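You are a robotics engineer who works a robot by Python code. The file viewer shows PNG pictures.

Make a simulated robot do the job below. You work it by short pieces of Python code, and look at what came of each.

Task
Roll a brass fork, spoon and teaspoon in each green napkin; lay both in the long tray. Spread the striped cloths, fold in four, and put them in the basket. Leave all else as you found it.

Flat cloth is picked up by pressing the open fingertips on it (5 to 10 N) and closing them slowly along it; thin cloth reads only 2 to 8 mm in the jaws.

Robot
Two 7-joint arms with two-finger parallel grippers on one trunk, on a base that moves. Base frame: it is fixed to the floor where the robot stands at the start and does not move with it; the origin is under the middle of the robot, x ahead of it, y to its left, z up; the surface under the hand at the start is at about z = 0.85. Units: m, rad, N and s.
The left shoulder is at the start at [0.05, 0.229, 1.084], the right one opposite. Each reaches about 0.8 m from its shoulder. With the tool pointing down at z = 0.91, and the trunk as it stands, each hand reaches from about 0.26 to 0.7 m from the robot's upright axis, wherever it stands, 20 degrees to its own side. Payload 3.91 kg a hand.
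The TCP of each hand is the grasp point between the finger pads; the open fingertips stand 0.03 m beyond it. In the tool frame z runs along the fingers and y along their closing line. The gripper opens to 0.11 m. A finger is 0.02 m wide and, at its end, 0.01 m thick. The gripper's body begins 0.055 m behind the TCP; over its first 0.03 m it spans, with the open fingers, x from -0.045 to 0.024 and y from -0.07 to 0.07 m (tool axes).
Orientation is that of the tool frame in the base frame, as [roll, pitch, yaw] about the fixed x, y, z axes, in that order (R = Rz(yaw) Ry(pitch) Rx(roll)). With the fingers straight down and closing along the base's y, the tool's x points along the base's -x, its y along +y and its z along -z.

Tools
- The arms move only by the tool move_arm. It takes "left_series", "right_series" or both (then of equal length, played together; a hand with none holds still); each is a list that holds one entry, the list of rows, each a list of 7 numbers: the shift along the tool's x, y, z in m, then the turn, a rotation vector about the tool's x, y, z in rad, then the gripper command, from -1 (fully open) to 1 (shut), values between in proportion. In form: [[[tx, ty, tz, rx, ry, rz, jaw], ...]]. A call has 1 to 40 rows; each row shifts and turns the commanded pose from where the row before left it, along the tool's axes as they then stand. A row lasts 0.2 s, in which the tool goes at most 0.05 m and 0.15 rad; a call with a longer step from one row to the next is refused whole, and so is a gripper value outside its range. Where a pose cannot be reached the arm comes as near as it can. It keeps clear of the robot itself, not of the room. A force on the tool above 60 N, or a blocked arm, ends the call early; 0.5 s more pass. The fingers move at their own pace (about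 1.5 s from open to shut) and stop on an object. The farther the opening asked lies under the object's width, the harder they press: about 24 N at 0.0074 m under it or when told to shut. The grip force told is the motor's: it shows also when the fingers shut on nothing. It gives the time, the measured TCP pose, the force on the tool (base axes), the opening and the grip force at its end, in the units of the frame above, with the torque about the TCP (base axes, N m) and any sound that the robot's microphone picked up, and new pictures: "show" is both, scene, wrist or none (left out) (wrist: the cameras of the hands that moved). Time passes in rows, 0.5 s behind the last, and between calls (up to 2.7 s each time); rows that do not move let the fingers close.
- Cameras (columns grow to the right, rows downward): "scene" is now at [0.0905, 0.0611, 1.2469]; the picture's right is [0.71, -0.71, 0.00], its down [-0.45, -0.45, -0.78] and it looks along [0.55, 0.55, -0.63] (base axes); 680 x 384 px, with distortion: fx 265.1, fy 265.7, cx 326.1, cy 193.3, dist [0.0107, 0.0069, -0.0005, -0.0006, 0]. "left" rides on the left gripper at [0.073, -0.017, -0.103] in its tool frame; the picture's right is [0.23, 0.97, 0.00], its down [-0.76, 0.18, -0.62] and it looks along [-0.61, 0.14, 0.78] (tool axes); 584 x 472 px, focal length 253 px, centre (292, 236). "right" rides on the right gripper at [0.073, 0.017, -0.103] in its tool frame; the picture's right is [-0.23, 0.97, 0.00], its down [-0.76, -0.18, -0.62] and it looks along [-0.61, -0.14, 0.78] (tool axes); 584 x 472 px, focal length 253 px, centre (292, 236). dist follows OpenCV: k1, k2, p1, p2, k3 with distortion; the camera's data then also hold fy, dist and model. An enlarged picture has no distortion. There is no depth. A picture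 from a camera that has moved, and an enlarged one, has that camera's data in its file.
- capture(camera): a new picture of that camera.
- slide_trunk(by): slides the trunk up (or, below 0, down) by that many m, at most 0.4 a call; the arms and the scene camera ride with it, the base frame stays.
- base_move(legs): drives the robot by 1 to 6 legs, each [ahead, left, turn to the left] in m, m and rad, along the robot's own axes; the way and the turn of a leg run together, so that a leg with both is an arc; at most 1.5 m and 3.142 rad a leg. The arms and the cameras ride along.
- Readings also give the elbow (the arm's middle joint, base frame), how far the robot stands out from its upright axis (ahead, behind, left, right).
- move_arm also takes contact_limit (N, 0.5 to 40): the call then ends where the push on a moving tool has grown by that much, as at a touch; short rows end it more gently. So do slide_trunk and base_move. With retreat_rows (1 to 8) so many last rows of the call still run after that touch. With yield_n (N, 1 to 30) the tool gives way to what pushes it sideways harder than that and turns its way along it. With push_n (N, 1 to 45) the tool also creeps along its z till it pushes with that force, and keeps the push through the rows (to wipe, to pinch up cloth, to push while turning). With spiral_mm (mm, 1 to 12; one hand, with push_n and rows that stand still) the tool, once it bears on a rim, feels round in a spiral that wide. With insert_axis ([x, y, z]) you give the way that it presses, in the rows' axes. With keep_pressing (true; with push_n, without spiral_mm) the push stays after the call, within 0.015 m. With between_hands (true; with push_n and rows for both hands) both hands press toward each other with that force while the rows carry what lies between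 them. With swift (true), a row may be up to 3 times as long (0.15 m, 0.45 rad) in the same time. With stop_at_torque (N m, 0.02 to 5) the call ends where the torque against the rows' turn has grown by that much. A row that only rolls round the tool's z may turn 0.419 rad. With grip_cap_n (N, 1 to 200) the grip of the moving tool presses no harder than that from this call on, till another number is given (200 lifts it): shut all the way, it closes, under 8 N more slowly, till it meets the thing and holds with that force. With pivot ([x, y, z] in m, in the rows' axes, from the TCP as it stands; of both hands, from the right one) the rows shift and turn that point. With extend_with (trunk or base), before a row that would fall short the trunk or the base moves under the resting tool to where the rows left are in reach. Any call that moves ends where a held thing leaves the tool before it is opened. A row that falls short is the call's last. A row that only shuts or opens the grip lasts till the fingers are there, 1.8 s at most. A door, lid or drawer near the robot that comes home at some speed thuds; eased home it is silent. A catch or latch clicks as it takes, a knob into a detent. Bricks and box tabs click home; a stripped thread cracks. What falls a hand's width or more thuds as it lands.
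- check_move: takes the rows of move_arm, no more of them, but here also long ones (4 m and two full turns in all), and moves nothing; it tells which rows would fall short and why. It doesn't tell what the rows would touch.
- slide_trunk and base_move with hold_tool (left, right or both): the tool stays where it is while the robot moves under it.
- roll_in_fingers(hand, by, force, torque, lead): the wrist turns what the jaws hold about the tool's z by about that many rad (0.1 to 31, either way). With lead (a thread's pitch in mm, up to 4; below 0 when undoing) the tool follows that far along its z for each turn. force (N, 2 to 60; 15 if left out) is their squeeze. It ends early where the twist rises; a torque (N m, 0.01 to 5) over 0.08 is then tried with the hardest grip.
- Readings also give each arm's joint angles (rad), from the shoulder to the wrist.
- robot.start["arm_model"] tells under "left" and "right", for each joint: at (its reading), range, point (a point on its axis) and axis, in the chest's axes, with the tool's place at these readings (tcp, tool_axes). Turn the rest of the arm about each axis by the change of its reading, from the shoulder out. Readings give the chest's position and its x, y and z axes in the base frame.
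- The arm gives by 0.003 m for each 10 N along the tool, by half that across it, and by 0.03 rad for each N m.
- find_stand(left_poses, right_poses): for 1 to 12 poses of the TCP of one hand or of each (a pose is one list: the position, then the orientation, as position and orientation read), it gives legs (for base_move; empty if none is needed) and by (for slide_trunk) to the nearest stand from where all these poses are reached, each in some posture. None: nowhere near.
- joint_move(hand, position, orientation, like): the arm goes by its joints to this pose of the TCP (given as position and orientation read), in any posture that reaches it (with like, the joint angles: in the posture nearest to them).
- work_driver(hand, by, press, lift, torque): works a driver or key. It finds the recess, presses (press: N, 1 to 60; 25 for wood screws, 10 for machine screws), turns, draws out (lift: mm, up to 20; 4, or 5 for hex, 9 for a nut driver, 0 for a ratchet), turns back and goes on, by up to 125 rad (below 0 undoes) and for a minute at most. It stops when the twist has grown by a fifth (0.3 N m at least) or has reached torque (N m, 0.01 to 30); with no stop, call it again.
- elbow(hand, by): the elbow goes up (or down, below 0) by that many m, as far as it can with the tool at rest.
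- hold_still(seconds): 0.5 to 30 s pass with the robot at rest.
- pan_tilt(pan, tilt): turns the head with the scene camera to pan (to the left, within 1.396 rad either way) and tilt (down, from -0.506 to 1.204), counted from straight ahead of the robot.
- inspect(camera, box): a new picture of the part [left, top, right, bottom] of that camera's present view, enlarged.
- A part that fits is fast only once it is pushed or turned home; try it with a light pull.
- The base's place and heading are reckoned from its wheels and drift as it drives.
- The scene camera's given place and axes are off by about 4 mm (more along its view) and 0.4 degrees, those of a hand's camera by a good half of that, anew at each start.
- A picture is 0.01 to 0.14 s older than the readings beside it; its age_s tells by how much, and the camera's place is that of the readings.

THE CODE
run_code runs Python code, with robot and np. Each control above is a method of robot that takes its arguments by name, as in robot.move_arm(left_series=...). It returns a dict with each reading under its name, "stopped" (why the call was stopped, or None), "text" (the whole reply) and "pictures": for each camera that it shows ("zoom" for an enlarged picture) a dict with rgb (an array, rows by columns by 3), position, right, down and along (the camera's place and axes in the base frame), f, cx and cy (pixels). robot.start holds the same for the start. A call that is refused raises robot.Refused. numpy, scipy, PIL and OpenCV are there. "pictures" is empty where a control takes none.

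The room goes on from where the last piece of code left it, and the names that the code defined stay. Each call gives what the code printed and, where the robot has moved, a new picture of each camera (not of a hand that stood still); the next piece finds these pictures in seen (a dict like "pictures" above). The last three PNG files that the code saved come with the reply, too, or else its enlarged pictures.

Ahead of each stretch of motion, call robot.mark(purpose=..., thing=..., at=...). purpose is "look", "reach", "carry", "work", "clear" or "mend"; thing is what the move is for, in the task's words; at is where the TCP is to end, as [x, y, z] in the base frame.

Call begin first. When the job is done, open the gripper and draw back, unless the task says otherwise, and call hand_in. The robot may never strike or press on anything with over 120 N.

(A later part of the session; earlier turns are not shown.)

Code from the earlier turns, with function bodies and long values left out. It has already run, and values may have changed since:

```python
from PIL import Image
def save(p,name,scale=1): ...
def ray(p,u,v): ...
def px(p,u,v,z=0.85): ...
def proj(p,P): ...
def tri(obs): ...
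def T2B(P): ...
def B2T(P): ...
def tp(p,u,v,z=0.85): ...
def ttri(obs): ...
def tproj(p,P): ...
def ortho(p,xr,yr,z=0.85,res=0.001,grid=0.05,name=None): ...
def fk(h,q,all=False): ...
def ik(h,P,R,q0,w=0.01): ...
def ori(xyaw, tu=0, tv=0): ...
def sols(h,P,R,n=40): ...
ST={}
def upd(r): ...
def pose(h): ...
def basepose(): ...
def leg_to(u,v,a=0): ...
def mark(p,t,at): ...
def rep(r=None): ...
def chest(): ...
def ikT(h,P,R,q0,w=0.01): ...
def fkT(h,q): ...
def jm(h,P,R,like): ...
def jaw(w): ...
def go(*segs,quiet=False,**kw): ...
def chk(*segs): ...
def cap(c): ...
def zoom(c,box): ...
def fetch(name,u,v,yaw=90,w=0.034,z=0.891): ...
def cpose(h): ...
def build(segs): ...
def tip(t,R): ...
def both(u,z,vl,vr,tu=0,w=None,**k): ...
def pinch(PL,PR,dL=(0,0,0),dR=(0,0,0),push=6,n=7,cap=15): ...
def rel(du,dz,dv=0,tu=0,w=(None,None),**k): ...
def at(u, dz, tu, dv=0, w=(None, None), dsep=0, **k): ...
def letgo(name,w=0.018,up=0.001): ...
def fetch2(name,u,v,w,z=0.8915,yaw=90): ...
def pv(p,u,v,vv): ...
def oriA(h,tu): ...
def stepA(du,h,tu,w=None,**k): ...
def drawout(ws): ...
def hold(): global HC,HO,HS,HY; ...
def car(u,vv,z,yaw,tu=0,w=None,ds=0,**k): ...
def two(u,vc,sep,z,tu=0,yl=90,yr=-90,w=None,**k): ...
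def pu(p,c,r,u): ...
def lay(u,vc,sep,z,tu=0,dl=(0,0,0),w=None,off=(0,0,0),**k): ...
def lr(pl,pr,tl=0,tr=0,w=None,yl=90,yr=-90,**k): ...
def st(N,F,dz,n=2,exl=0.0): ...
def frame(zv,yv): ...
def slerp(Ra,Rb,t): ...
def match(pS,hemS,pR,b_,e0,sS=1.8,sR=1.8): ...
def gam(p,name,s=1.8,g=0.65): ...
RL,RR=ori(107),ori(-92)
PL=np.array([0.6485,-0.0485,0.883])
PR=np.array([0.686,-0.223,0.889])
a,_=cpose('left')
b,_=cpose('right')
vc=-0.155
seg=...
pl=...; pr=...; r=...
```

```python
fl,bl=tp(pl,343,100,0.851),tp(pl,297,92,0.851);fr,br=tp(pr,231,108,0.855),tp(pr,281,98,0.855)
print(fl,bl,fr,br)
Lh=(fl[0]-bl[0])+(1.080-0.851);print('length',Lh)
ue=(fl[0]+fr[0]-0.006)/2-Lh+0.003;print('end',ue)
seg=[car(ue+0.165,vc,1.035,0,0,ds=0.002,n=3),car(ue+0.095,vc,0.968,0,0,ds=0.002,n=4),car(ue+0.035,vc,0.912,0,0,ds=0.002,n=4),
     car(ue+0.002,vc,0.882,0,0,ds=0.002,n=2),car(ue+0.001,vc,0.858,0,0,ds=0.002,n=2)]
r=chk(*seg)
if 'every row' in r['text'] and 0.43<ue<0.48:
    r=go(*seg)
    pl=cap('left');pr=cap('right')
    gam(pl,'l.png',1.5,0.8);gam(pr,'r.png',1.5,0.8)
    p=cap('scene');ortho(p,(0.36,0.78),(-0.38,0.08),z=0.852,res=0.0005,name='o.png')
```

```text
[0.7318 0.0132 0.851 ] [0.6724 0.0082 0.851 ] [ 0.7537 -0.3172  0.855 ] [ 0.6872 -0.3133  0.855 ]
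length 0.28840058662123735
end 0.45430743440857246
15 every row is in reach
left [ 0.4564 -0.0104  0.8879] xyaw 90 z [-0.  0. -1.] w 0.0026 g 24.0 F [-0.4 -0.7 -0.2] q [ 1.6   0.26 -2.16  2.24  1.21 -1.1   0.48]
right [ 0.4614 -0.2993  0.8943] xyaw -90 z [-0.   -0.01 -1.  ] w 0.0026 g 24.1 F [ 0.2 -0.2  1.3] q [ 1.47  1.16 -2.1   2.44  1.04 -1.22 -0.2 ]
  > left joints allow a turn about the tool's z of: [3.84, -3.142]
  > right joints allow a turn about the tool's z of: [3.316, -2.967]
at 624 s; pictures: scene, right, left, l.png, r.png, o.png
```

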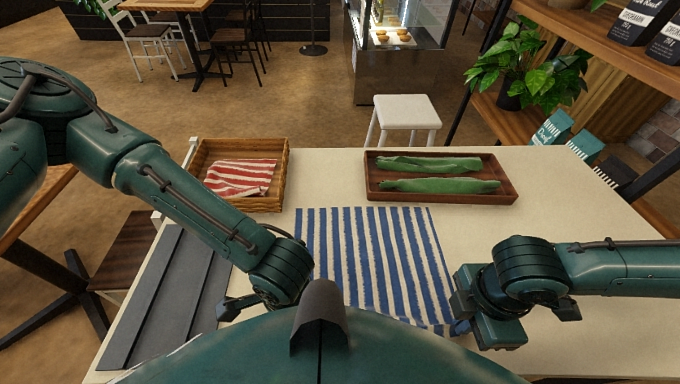

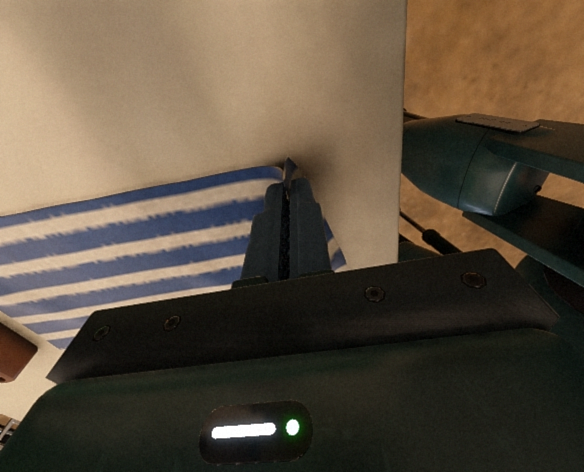

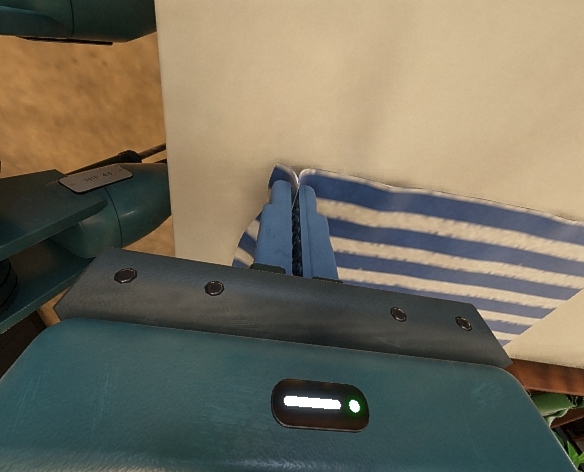

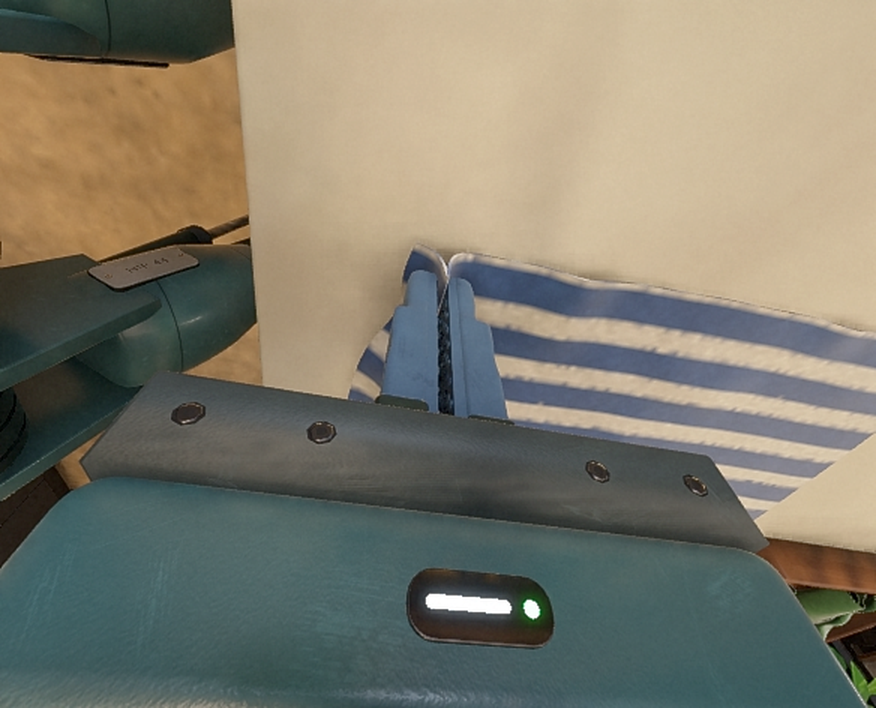

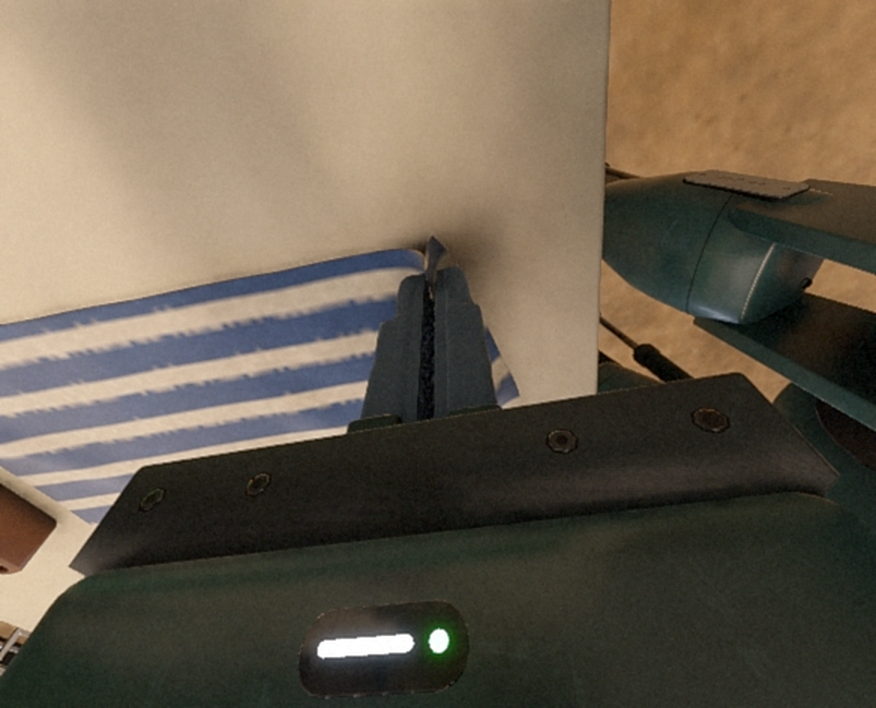

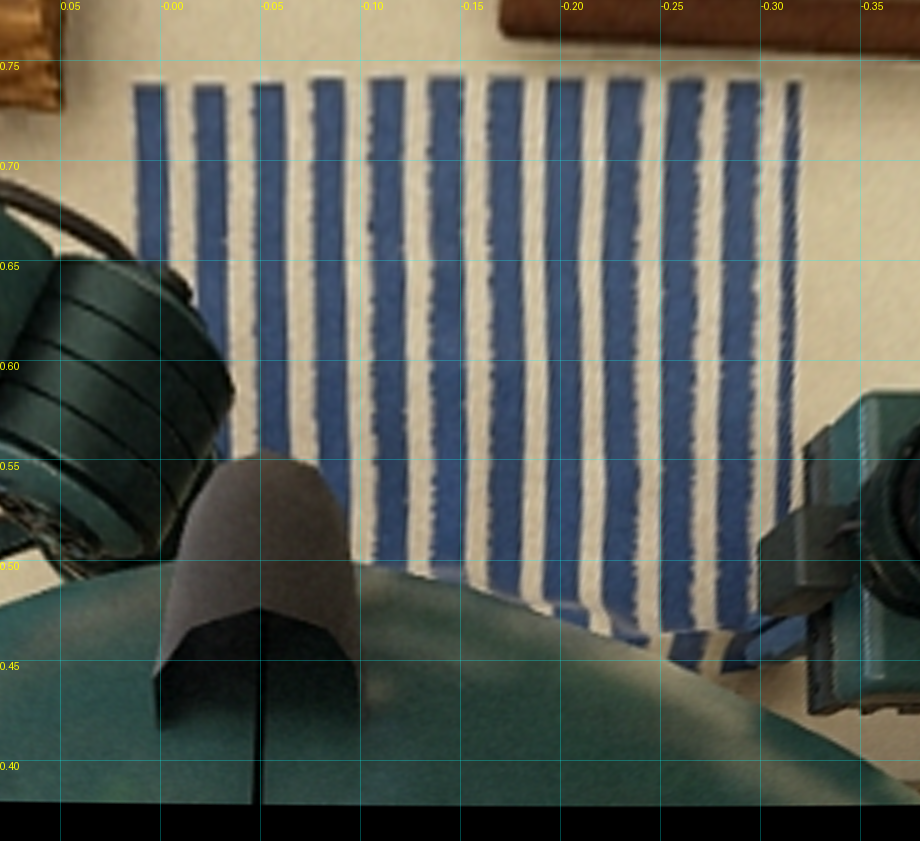

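```python
a,_=pose('left');b,_=pose('right')
go(dict(L=(np.array([0.458,a[1],0.885]),),R=(np.array([0.471,b[1],0.8915]),),n=2),dict(L=(np.array([0.457,a[1],0.881]),),R=(np.array([0.472,b[1],0.887]),),n=1),quiet=True)
r=go(dict(L=(None,),R=(None,),n=3),push_n=3,quiet=True)
a,_=cpose('left');b,_=cpose('right')
r=go(dict(L=(a+[-0.016,0,0],None,0.040),R=(b+[-0.020,0,0],None,0.040),n=7,ramp=True),push_n=3)
pl=cap('left');pr=cap('right')
gam(pl,'l.png',1.5,0.8);gam(pr,'r.png',1.5,0.8)
```

```text
left [ 0.4421 -0.0103  0.8809] xyaw 90 z [ 0.  0. -1.] w 0.0392 g 0.0 F [ 0.8 -0.4  3.2] q [ 1.57  0.24 -2.18  2.26  1.15 -1.12  0.55]
right [ 0.4517 -0.2998  0.8833] xyaw -90 z [-0. -0. -1.] w 0.0403 g 0.4 F [1.  0.3 2.9] q [ 1.42  1.17 -2.12  2.45  0.97 -1.21 -0.18]
  > left joints allow a turn about the tool's z of: [4.014, -3.142]
  > right joints allow a turn about the tool's z of: [3.316, -2.967]
at 628 s; pictures: scene, right, left, l.png, r.png
```

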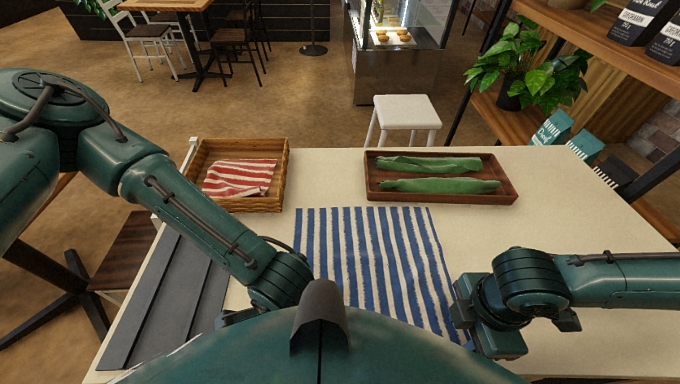

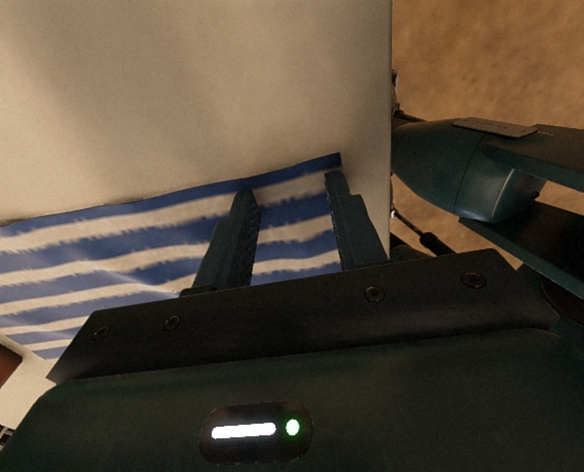

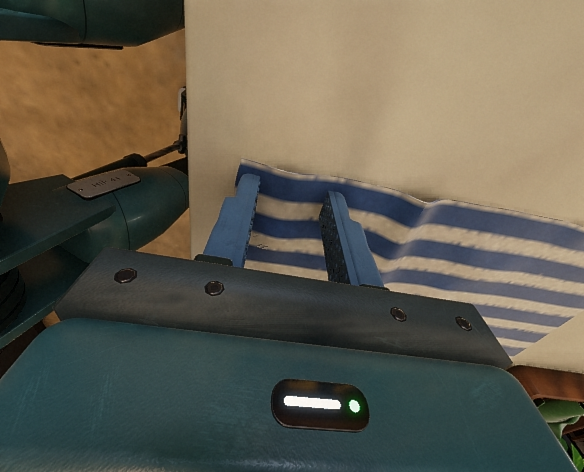

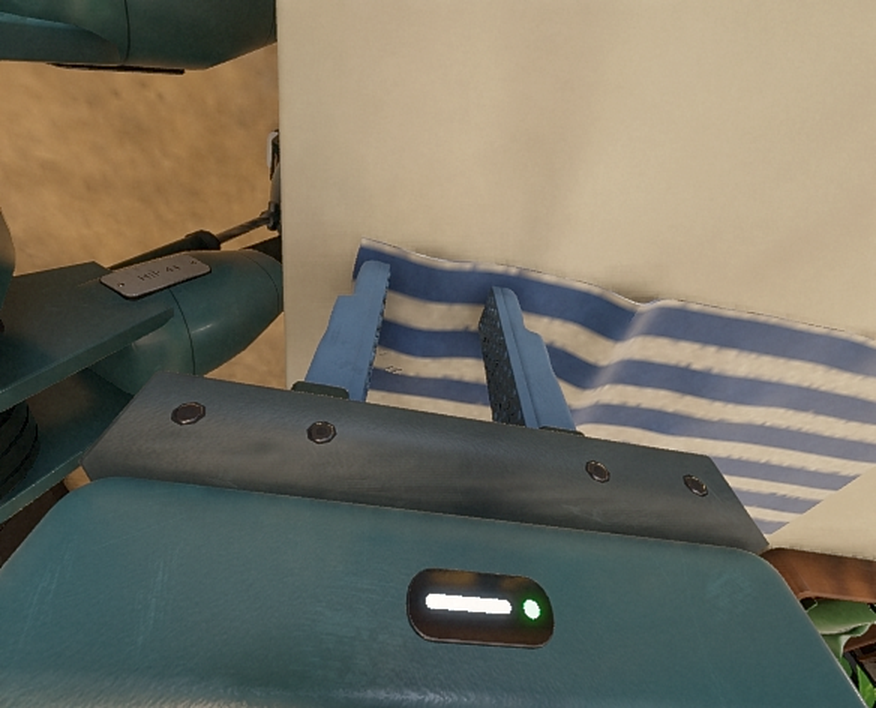

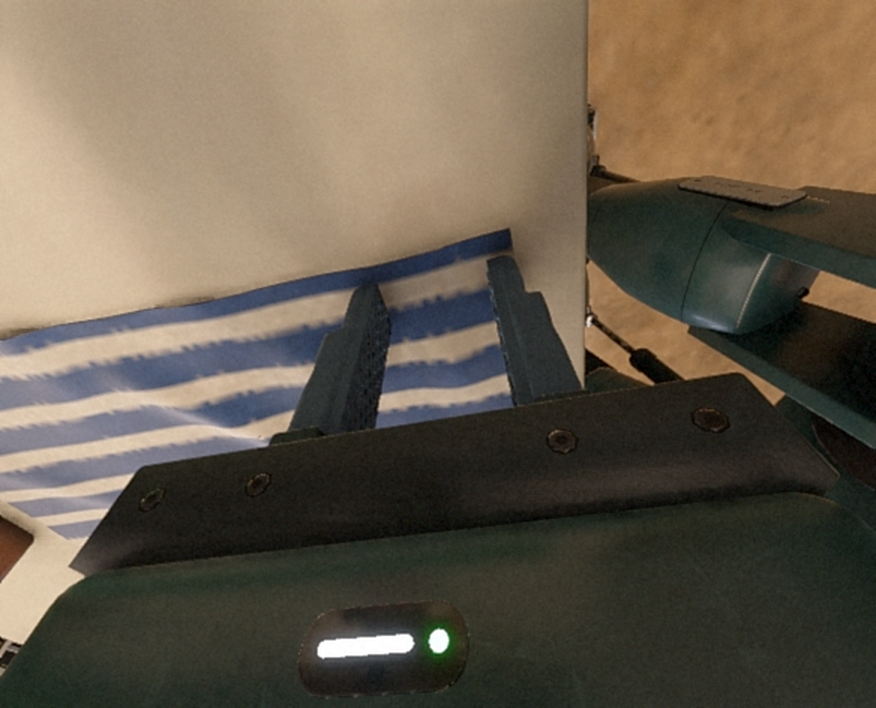

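```python
a,_=cpose('left');b,_=cpose('right')
go(dict(L=(a+[-0.007,0.002,0],),R=(b+[-0.009,-0.001,0],),n=2),push_n=3,quiet=True)
mark('reach','blue striped cloth (middle of both side hems)',(0.57,-0.15,0.89))
a,_=cpose('left');b,_=cpose('right')
RL,RR=ori(90),ori(-90)
seg=[dict(L=(a+[0.002,0,0.03],),R=(b+[0.002,0,0.03],),n=2),
     dict(L=(np.array([0.568,-0.012,0.975]),RL,0.056),R=(np.array([0.578,-0.292,0.979]),RR,0.056),n=4)]
r=go(*seg)
pl=cap('left');pr=cap('right')
a=ortho(pl,(0.36,0.78),(-0.2,0.08),z=0.851,res=0.0006);b=ortho(pr,(0.36,0.78),(-0.36,-0.08),z=0.855,res=0.0006)
Image.fromarray(np.hstack([a,b])).save('o.png')
p=cap('scene');ortho(p,(0.36,0.78),(-0.38,0.08),z=0.852,res=0.0005,name='o2.png')
```

```text
left [ 0.4363 -0.0078  0.9093] xyaw 90 z [ 0.  0. -1.] w 0.0396 g 0.0 F [-0.1 -0.1  0.2] q [ 1.62  0.26 -2.12  2.33  1.22 -1.16  0.56]
right [ 0.4453 -0.3008  0.9053] xyaw -90 z [-0. -0. -1.] w 0.0403 g 0.1 F [ 0.3 -0.6 -0.7] q [ 1.46  1.22 -2.09  2.51  1.03 -1.26 -0.19]
  > right hand out of reach, approached as far as the arm can: row 2 (row 2: joint 4 at its end (1 is at the shoulder); short by 0.006 m and 0.0 rad)
  > left joints allow a turn about the tool's z of: [3.84, -2.967]
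  > right joints allow a turn about the tool's z of: [3.316, -2.967]
at 629 s; pictures: scene, right, left, o.png, o2.png
```

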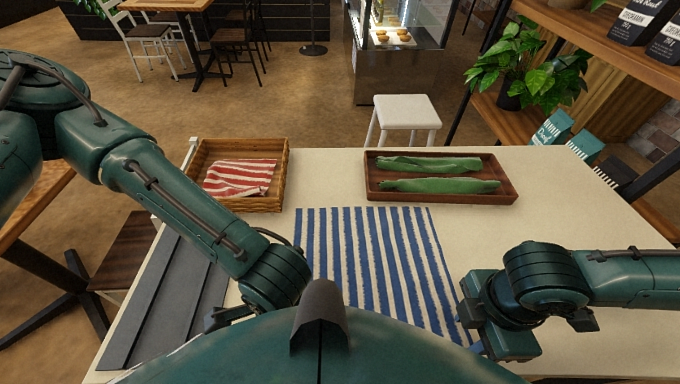

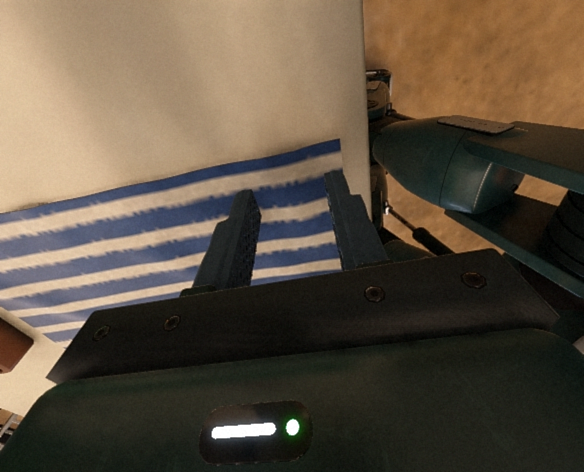

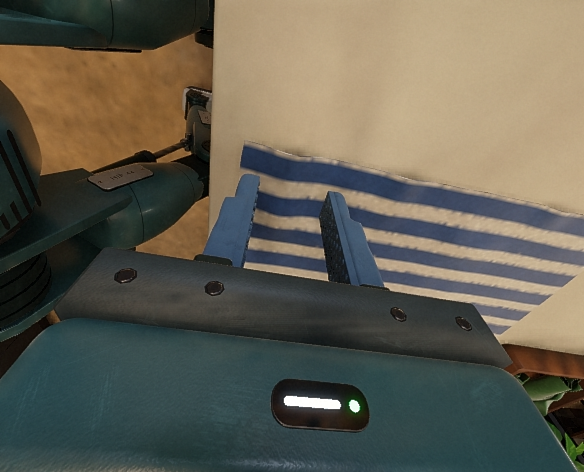

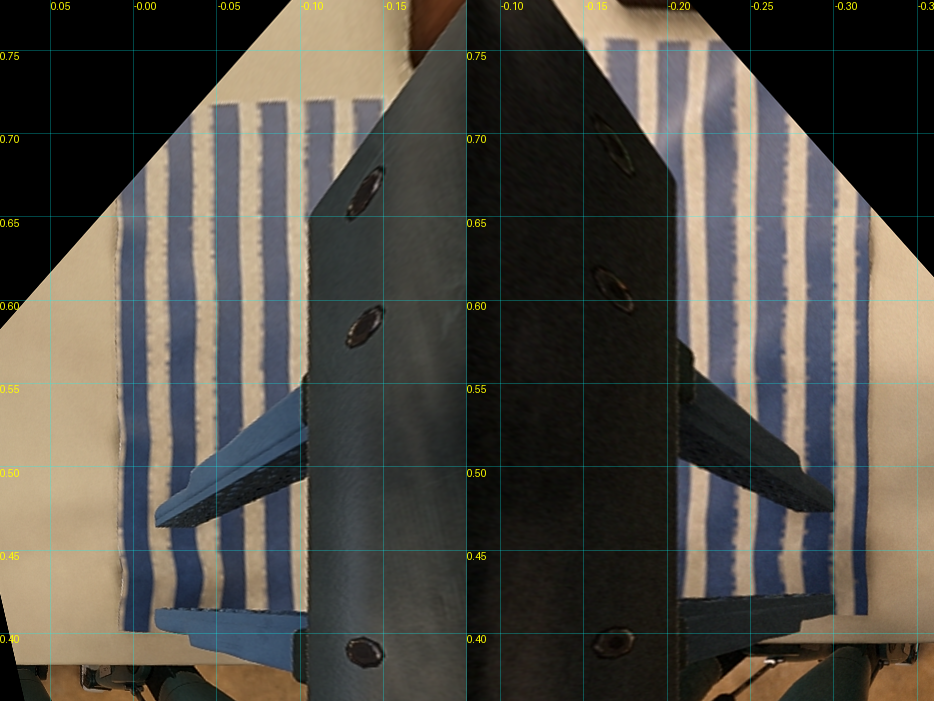

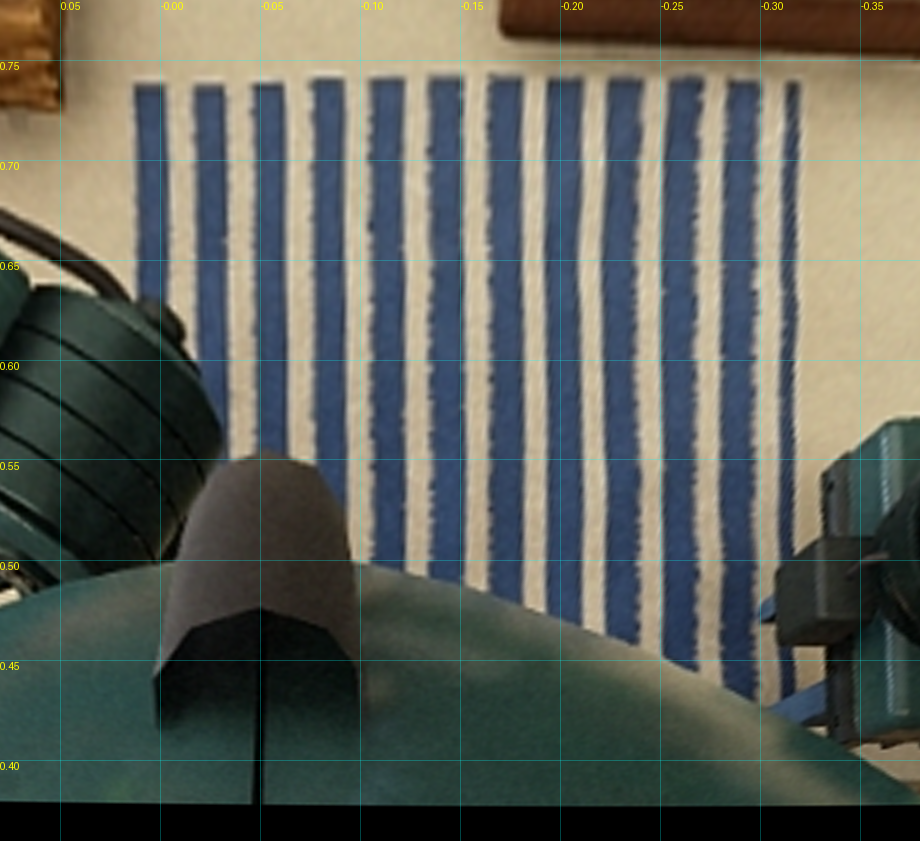

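```python
seg=[dict(L=(np.array([0.49,-0.010,0.928]),RL,0.05),R=(np.array([0.50,-0.298,0.926]),RR,0.05),n=2),
     dict(L=(np.array([0.566,-0.014,0.965]),RL,0.056),R=(np.array([0.578,-0.294,0.969]),RR,0.056),n=3)]
r=chk(*seg)
if 'every row' in r['text']:
    r=go(*seg)
    pl=cap('left');pr=cap('right')
    a=ortho(pl,(0.36,0.78),(-0.2,0.08),z=0.851,res=0.0006);b=ortho(pr,(0.36,0.78),(-0.36,-0.08),z=0.855,res=0.0006)
    Image.fromarray(np.hstack([a,b])).save('o.png')
```

```text
5 every row is in reach
left [ 0.5654 -0.0142  0.9661] xyaw 90 z [ 0. -0. -1.] w 0.0555 g 0.1 F [-0.3 -0.2  0.3] q [ 1.77  0.37 -2.    2.01  1.59 -1.17  0.03]
right [ 0.5781 -0.2946  0.9689] xyaw -90 z [-0.01  0.01 -1.  ] w 0.0562 g 0.1 F [-0.2 -0.6 -0.5] q [ 1.67  1.03 -1.91  2.14  1.48 -1.33 -0.47]
  > left joints allow a turn about the tool's z of: [2.967, -2.967]
  > right joints allow a turn about the tool's z of: [3.491, -2.443]
at 631 s; pictures: scene, right, left, o.png
```

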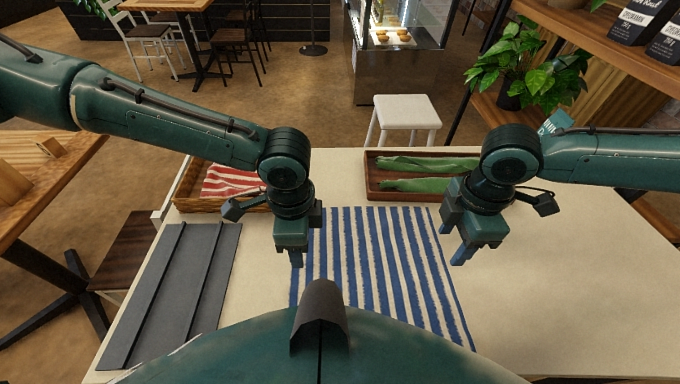

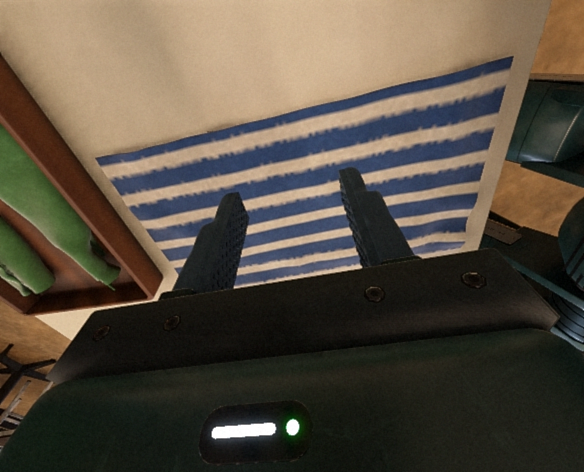

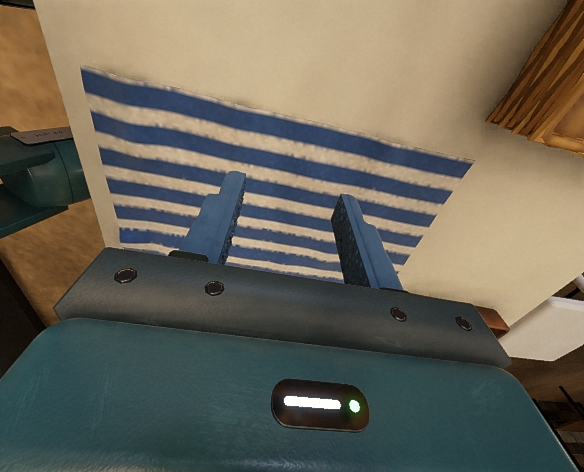

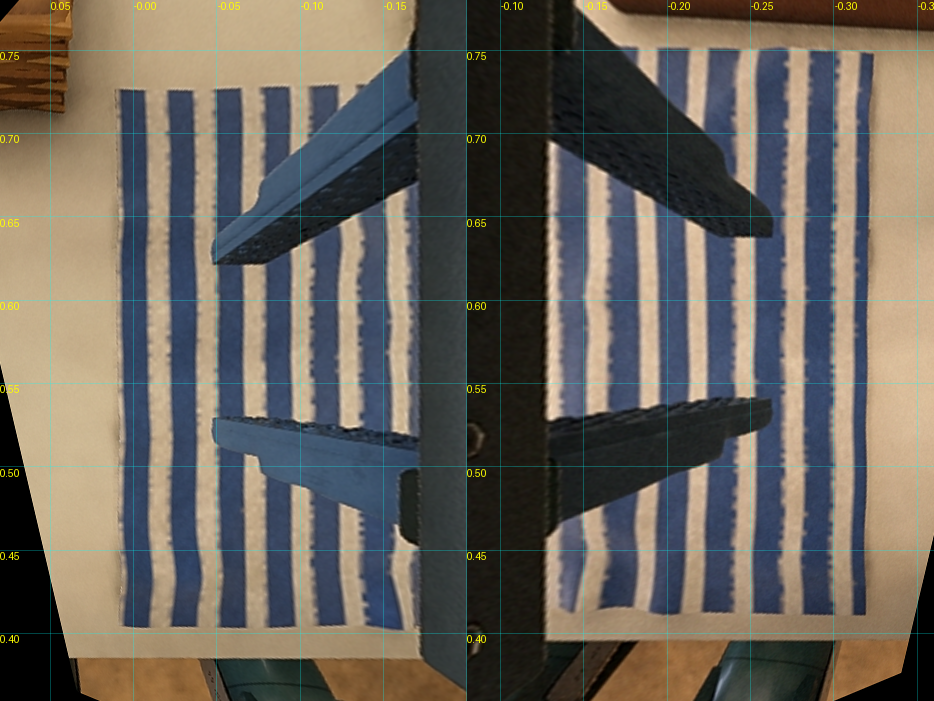

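```python
RL,RR=ori(91),ori(-89)
PL=np.array([0.5655,-0.016,0.883]);PR=np.array([0.579,-0.295,0.889])
go(dict(L=(PL+[0,0,0.015],RL,0.056),R=(PR+[0,0,0.015],RR,0.056),n=3),quiet=True)
r=pinch(PL,PR,push=8,n=15,cap=22)
ok=0.0015<ST['left_width']<0.015 and 0.0015<ST['right_width']<0.015
pl=cap('left');pr=cap('right')
gam(pl,'l.png',1.5,0.8);gam(pr,'r.png',1.5,0.8);print(ok)
```

```text
left [ 0.5654 -0.0168  0.8789] xyaw 91 z [ 0.  0. -1.] w 0.0026 g 23.1 F [0.4 0.7 8.7] q [ 1.59  0.3  -2.11  1.89  1.41 -1.06  0.08]
right [ 0.5791 -0.2945  0.8843] xyaw -89 z [ 0.01 -0.01 -1.  ] w 0.0026 g 24.2 F [-0.9 -0.5  9.2] q [ 1.47  0.96 -1.97  2.04  1.28 -1.17 -0.45]
  > left joints allow a turn about the tool's z of: [2.967, -2.967]
  > right joints allow a turn about the tool's z of: [3.491, -2.618]
True
at 641 s; pictures: scene, right, left, l.png, r.png
```

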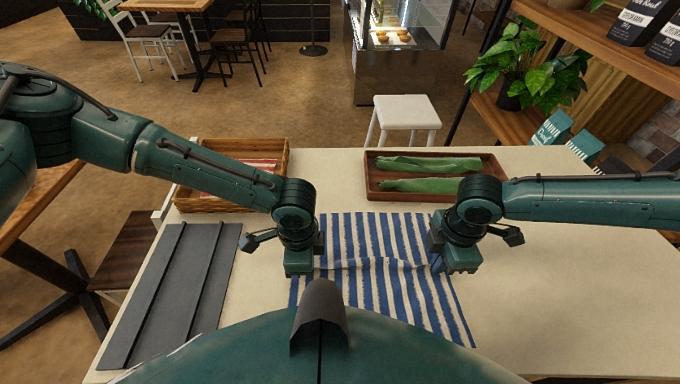

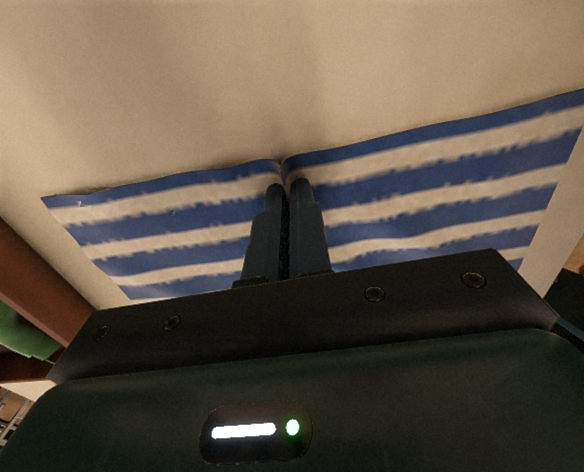

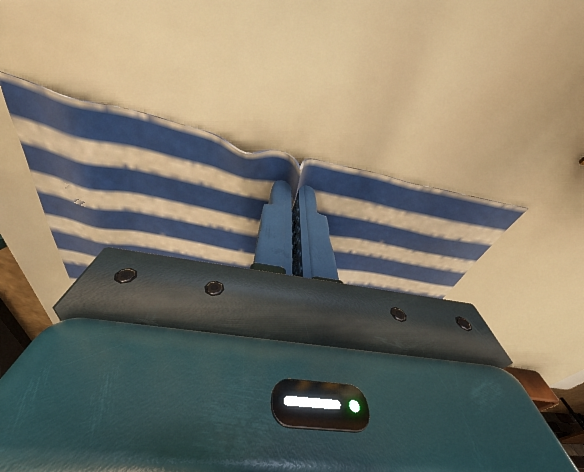

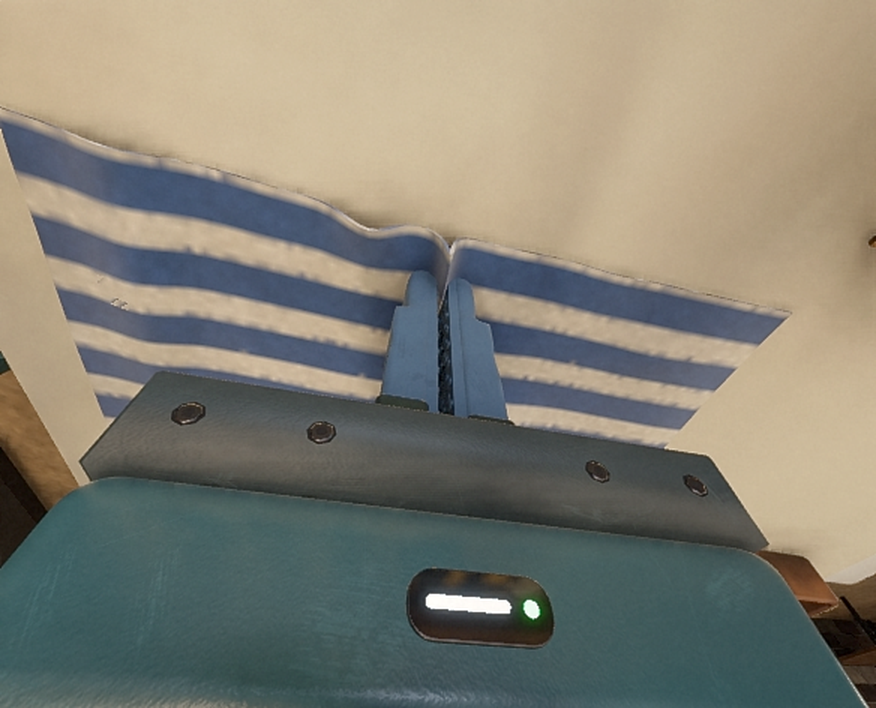

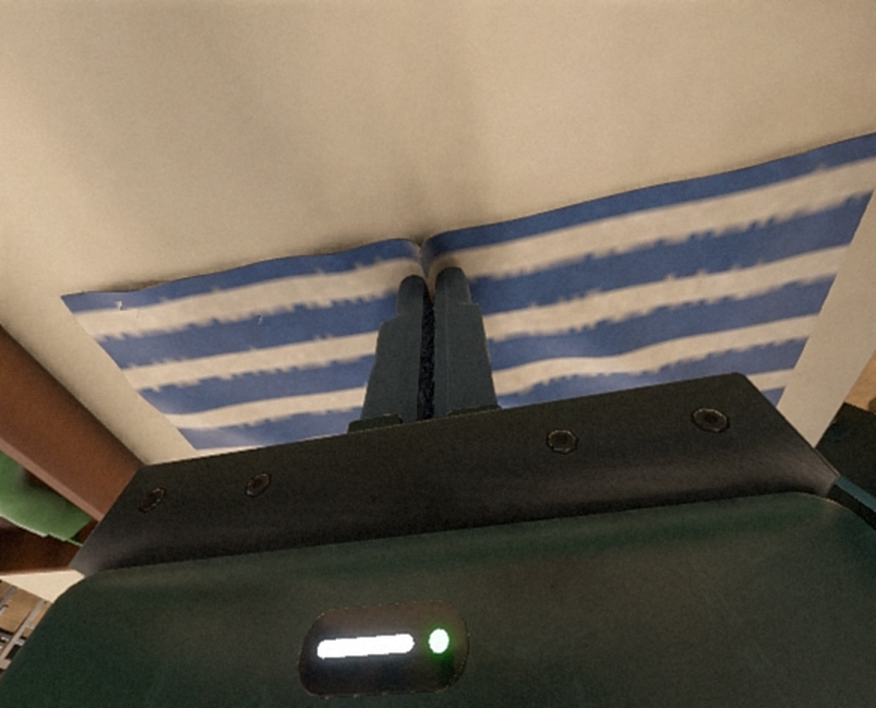

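```python
hold();vc=HC[1]
mark('work','blue striped cloth (first fold)',(0.68,-0.155,0.90))
seg=[car(HC[0],vc,0.858,HY,n=1),car(0.563,vc,0.90,HY,ds=0.001,n=3),car(0.515,vc,1.005,1,ds=0.003,n=6),car(0.505,vc,1.018,0,ds=0.003,n=3),
     car(0.535,vc,1.003,0,-2,ds=0.003,n=3),car(0.570,vc,0.990,0,-6,ds=0.003,n=3),car(0.592,vc,0.975,0,-9,ds=0.003,n=2)]
r=chk(*seg)
if 'every row' in r['text']:
    r=go(*seg)
    z1=zoom('left',[200,50,380,230]);z2=zoom('right',[200,50,380,230])
    gam(z1,'l.png',1.5,0.8);gam(z2,'r.png',1.5,0.8)
    z=zoom('scene',[250,190,510,337]);save(z,'z.png',1.5)
```

```text
centre [ 0.5694 -0.1557  0.8496] sep 0.27816923795941345 yaw 1.623395063171474
21 every row is in reach
left [ 0.5963 -0.0139  1.0029] xyaw 90 z [-0.15 -0.   -0.99] w 0.0026 g 23.5 F [-0.2 -0.  -0.2] q [ 1.75  0.39 -1.88  1.8   1.84 -1.34 -0.22]
right [ 0.6024 -0.2973  1.0075] xyaw -90 z [-0.16  0.01 -0.99] w 0.0026 g 23.6 F [ 0.3  0.2 -0.2] q [ 1.7   0.96 -1.81  1.95  1.72 -1.5  -0.61]
  > left joints allow a turn about the tool's z of: [2.793, -3.665]
  > right joints allow a turn about the tool's z of: [3.665, -2.269]
at 646 s; pictures: scene, right, left, l.png, r.png, z.png
```

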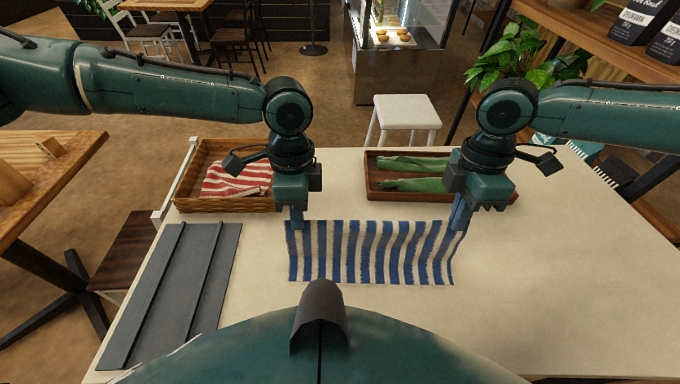

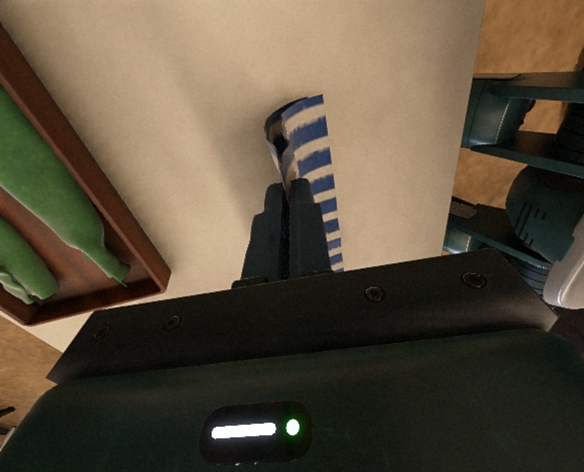

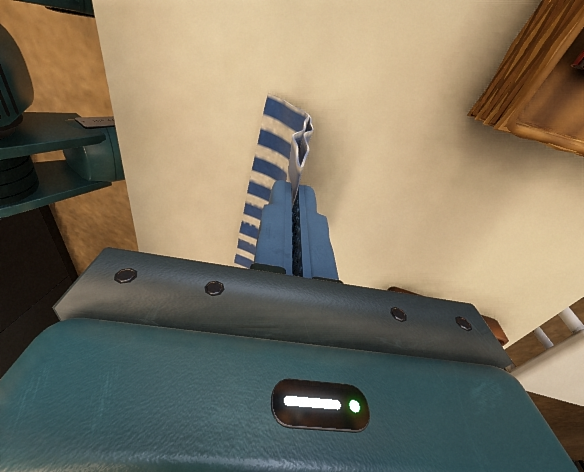

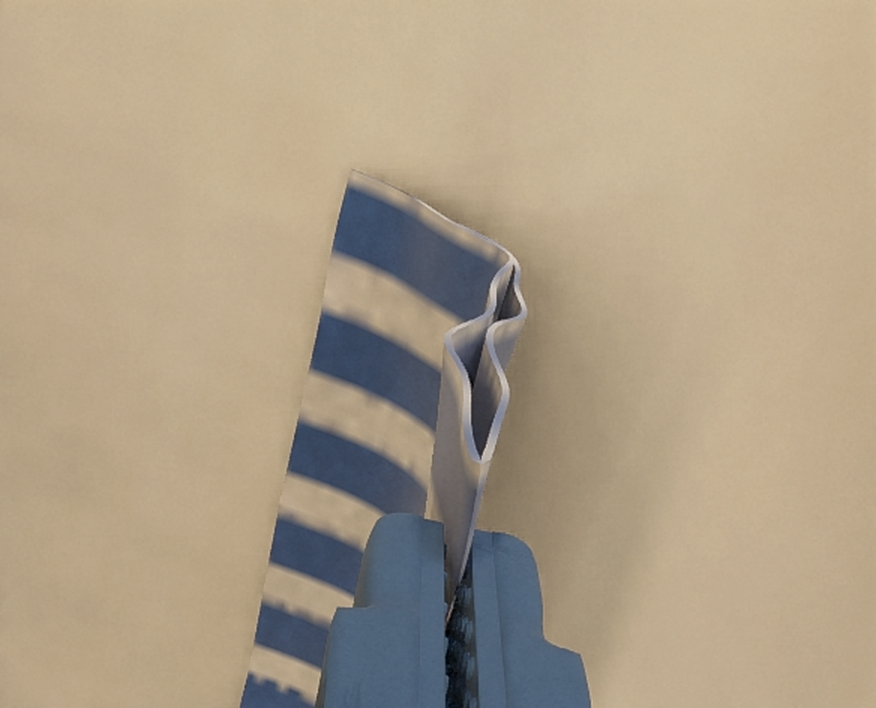

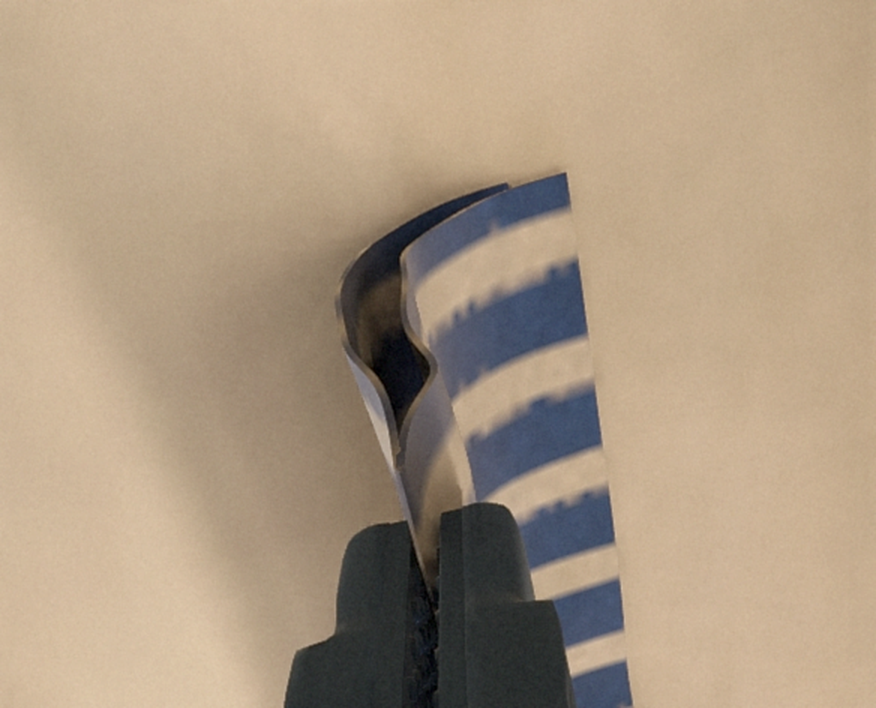

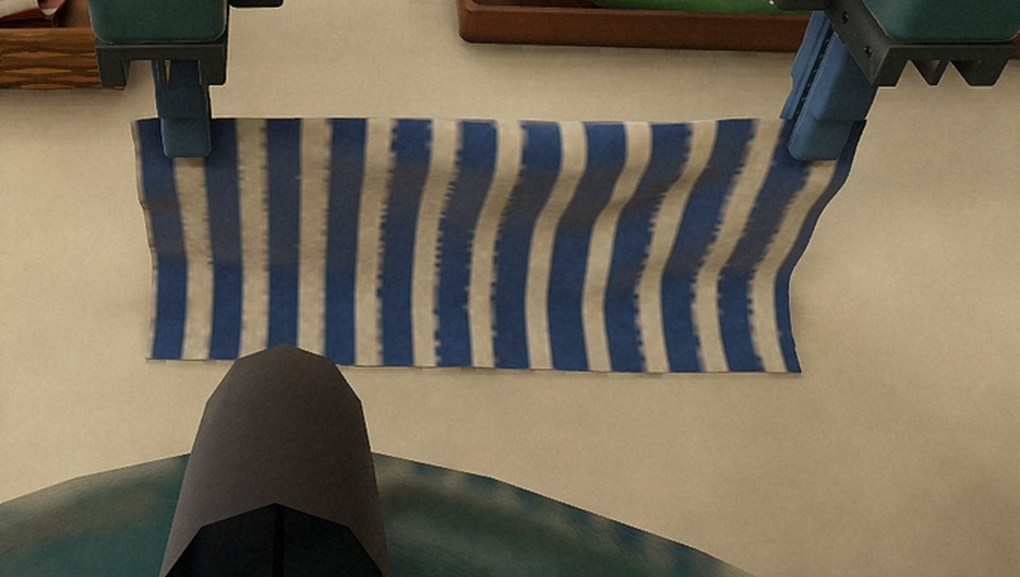

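```python
seg=[car(0.620,vc,0.944,0,-14,ds=0.003,n=2),car(0.655,vc,0.900,0,-21,ds=0.003,n=3),car(0.683,vc,0.867,0,-26,ds=0.003,n=3)]
r=go(*seg,quiet=True)
mark('clear','blue striped cloth (folded once)',(0.70,-0.155,0.93))
go(car(0.685,vc,0.868,0,-26,w=0.028,ds=0.003,n=2),car(0.701,vc,0.905,0,-22,w=0.034,ds=0.003,n=2),quiet=True)
mark('reach','blue striped cloth (middle of the strip)',(0.622,-0.155,0.885))
seg=[dict(L=(np.array([0.622,-0.155,0.965]),ori(179),0.060),R=(np.array([0.58,-0.43,1.03]),ori(-90),0.05),n=11)]
r=chk(*seg)
if 'every row' in r['text']:
    r=go(*seg)
    pl=cap('left');ortho(pl,(0.50,0.76),(-0.36,0.06),z=0.854,res=0.0004,name='o.png')
    z=zoom('scene',[250,170,510,317]);save(z,'z.png',1.5);ortho(z,(0.50,0.76),(-0.36,0.06),z=0.854,res=0.0004,name='o2.png')
```

```text
12 every row is in reach
left [ 0.6218 -0.1545  0.9645] xyaw 179 z [ 0.  0. -1.] w 0.0599 g 0.1 F [-0.6  0.1 -0.4] q [ 1.8  -0.13 -2.07  1.42  1.91 -1.11  1.39]
right [ 0.5803 -0.4293  1.0299] xyaw -90 z [-0. -0. -1.] w 0.05 g 0.1 F [ 0.2 -0.4 -0.5] q [ 1.76  1.4  -1.78  2.05  1.59 -1.54 -0.93]
  > left joints allow a turn about the tool's z of: [4.363, -1.745]
  > right joints allow a turn about the tool's z of: [3.84, -1.92]
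at 652 s; pictures: scene, right, left, o.png, z.png, o2.png
```

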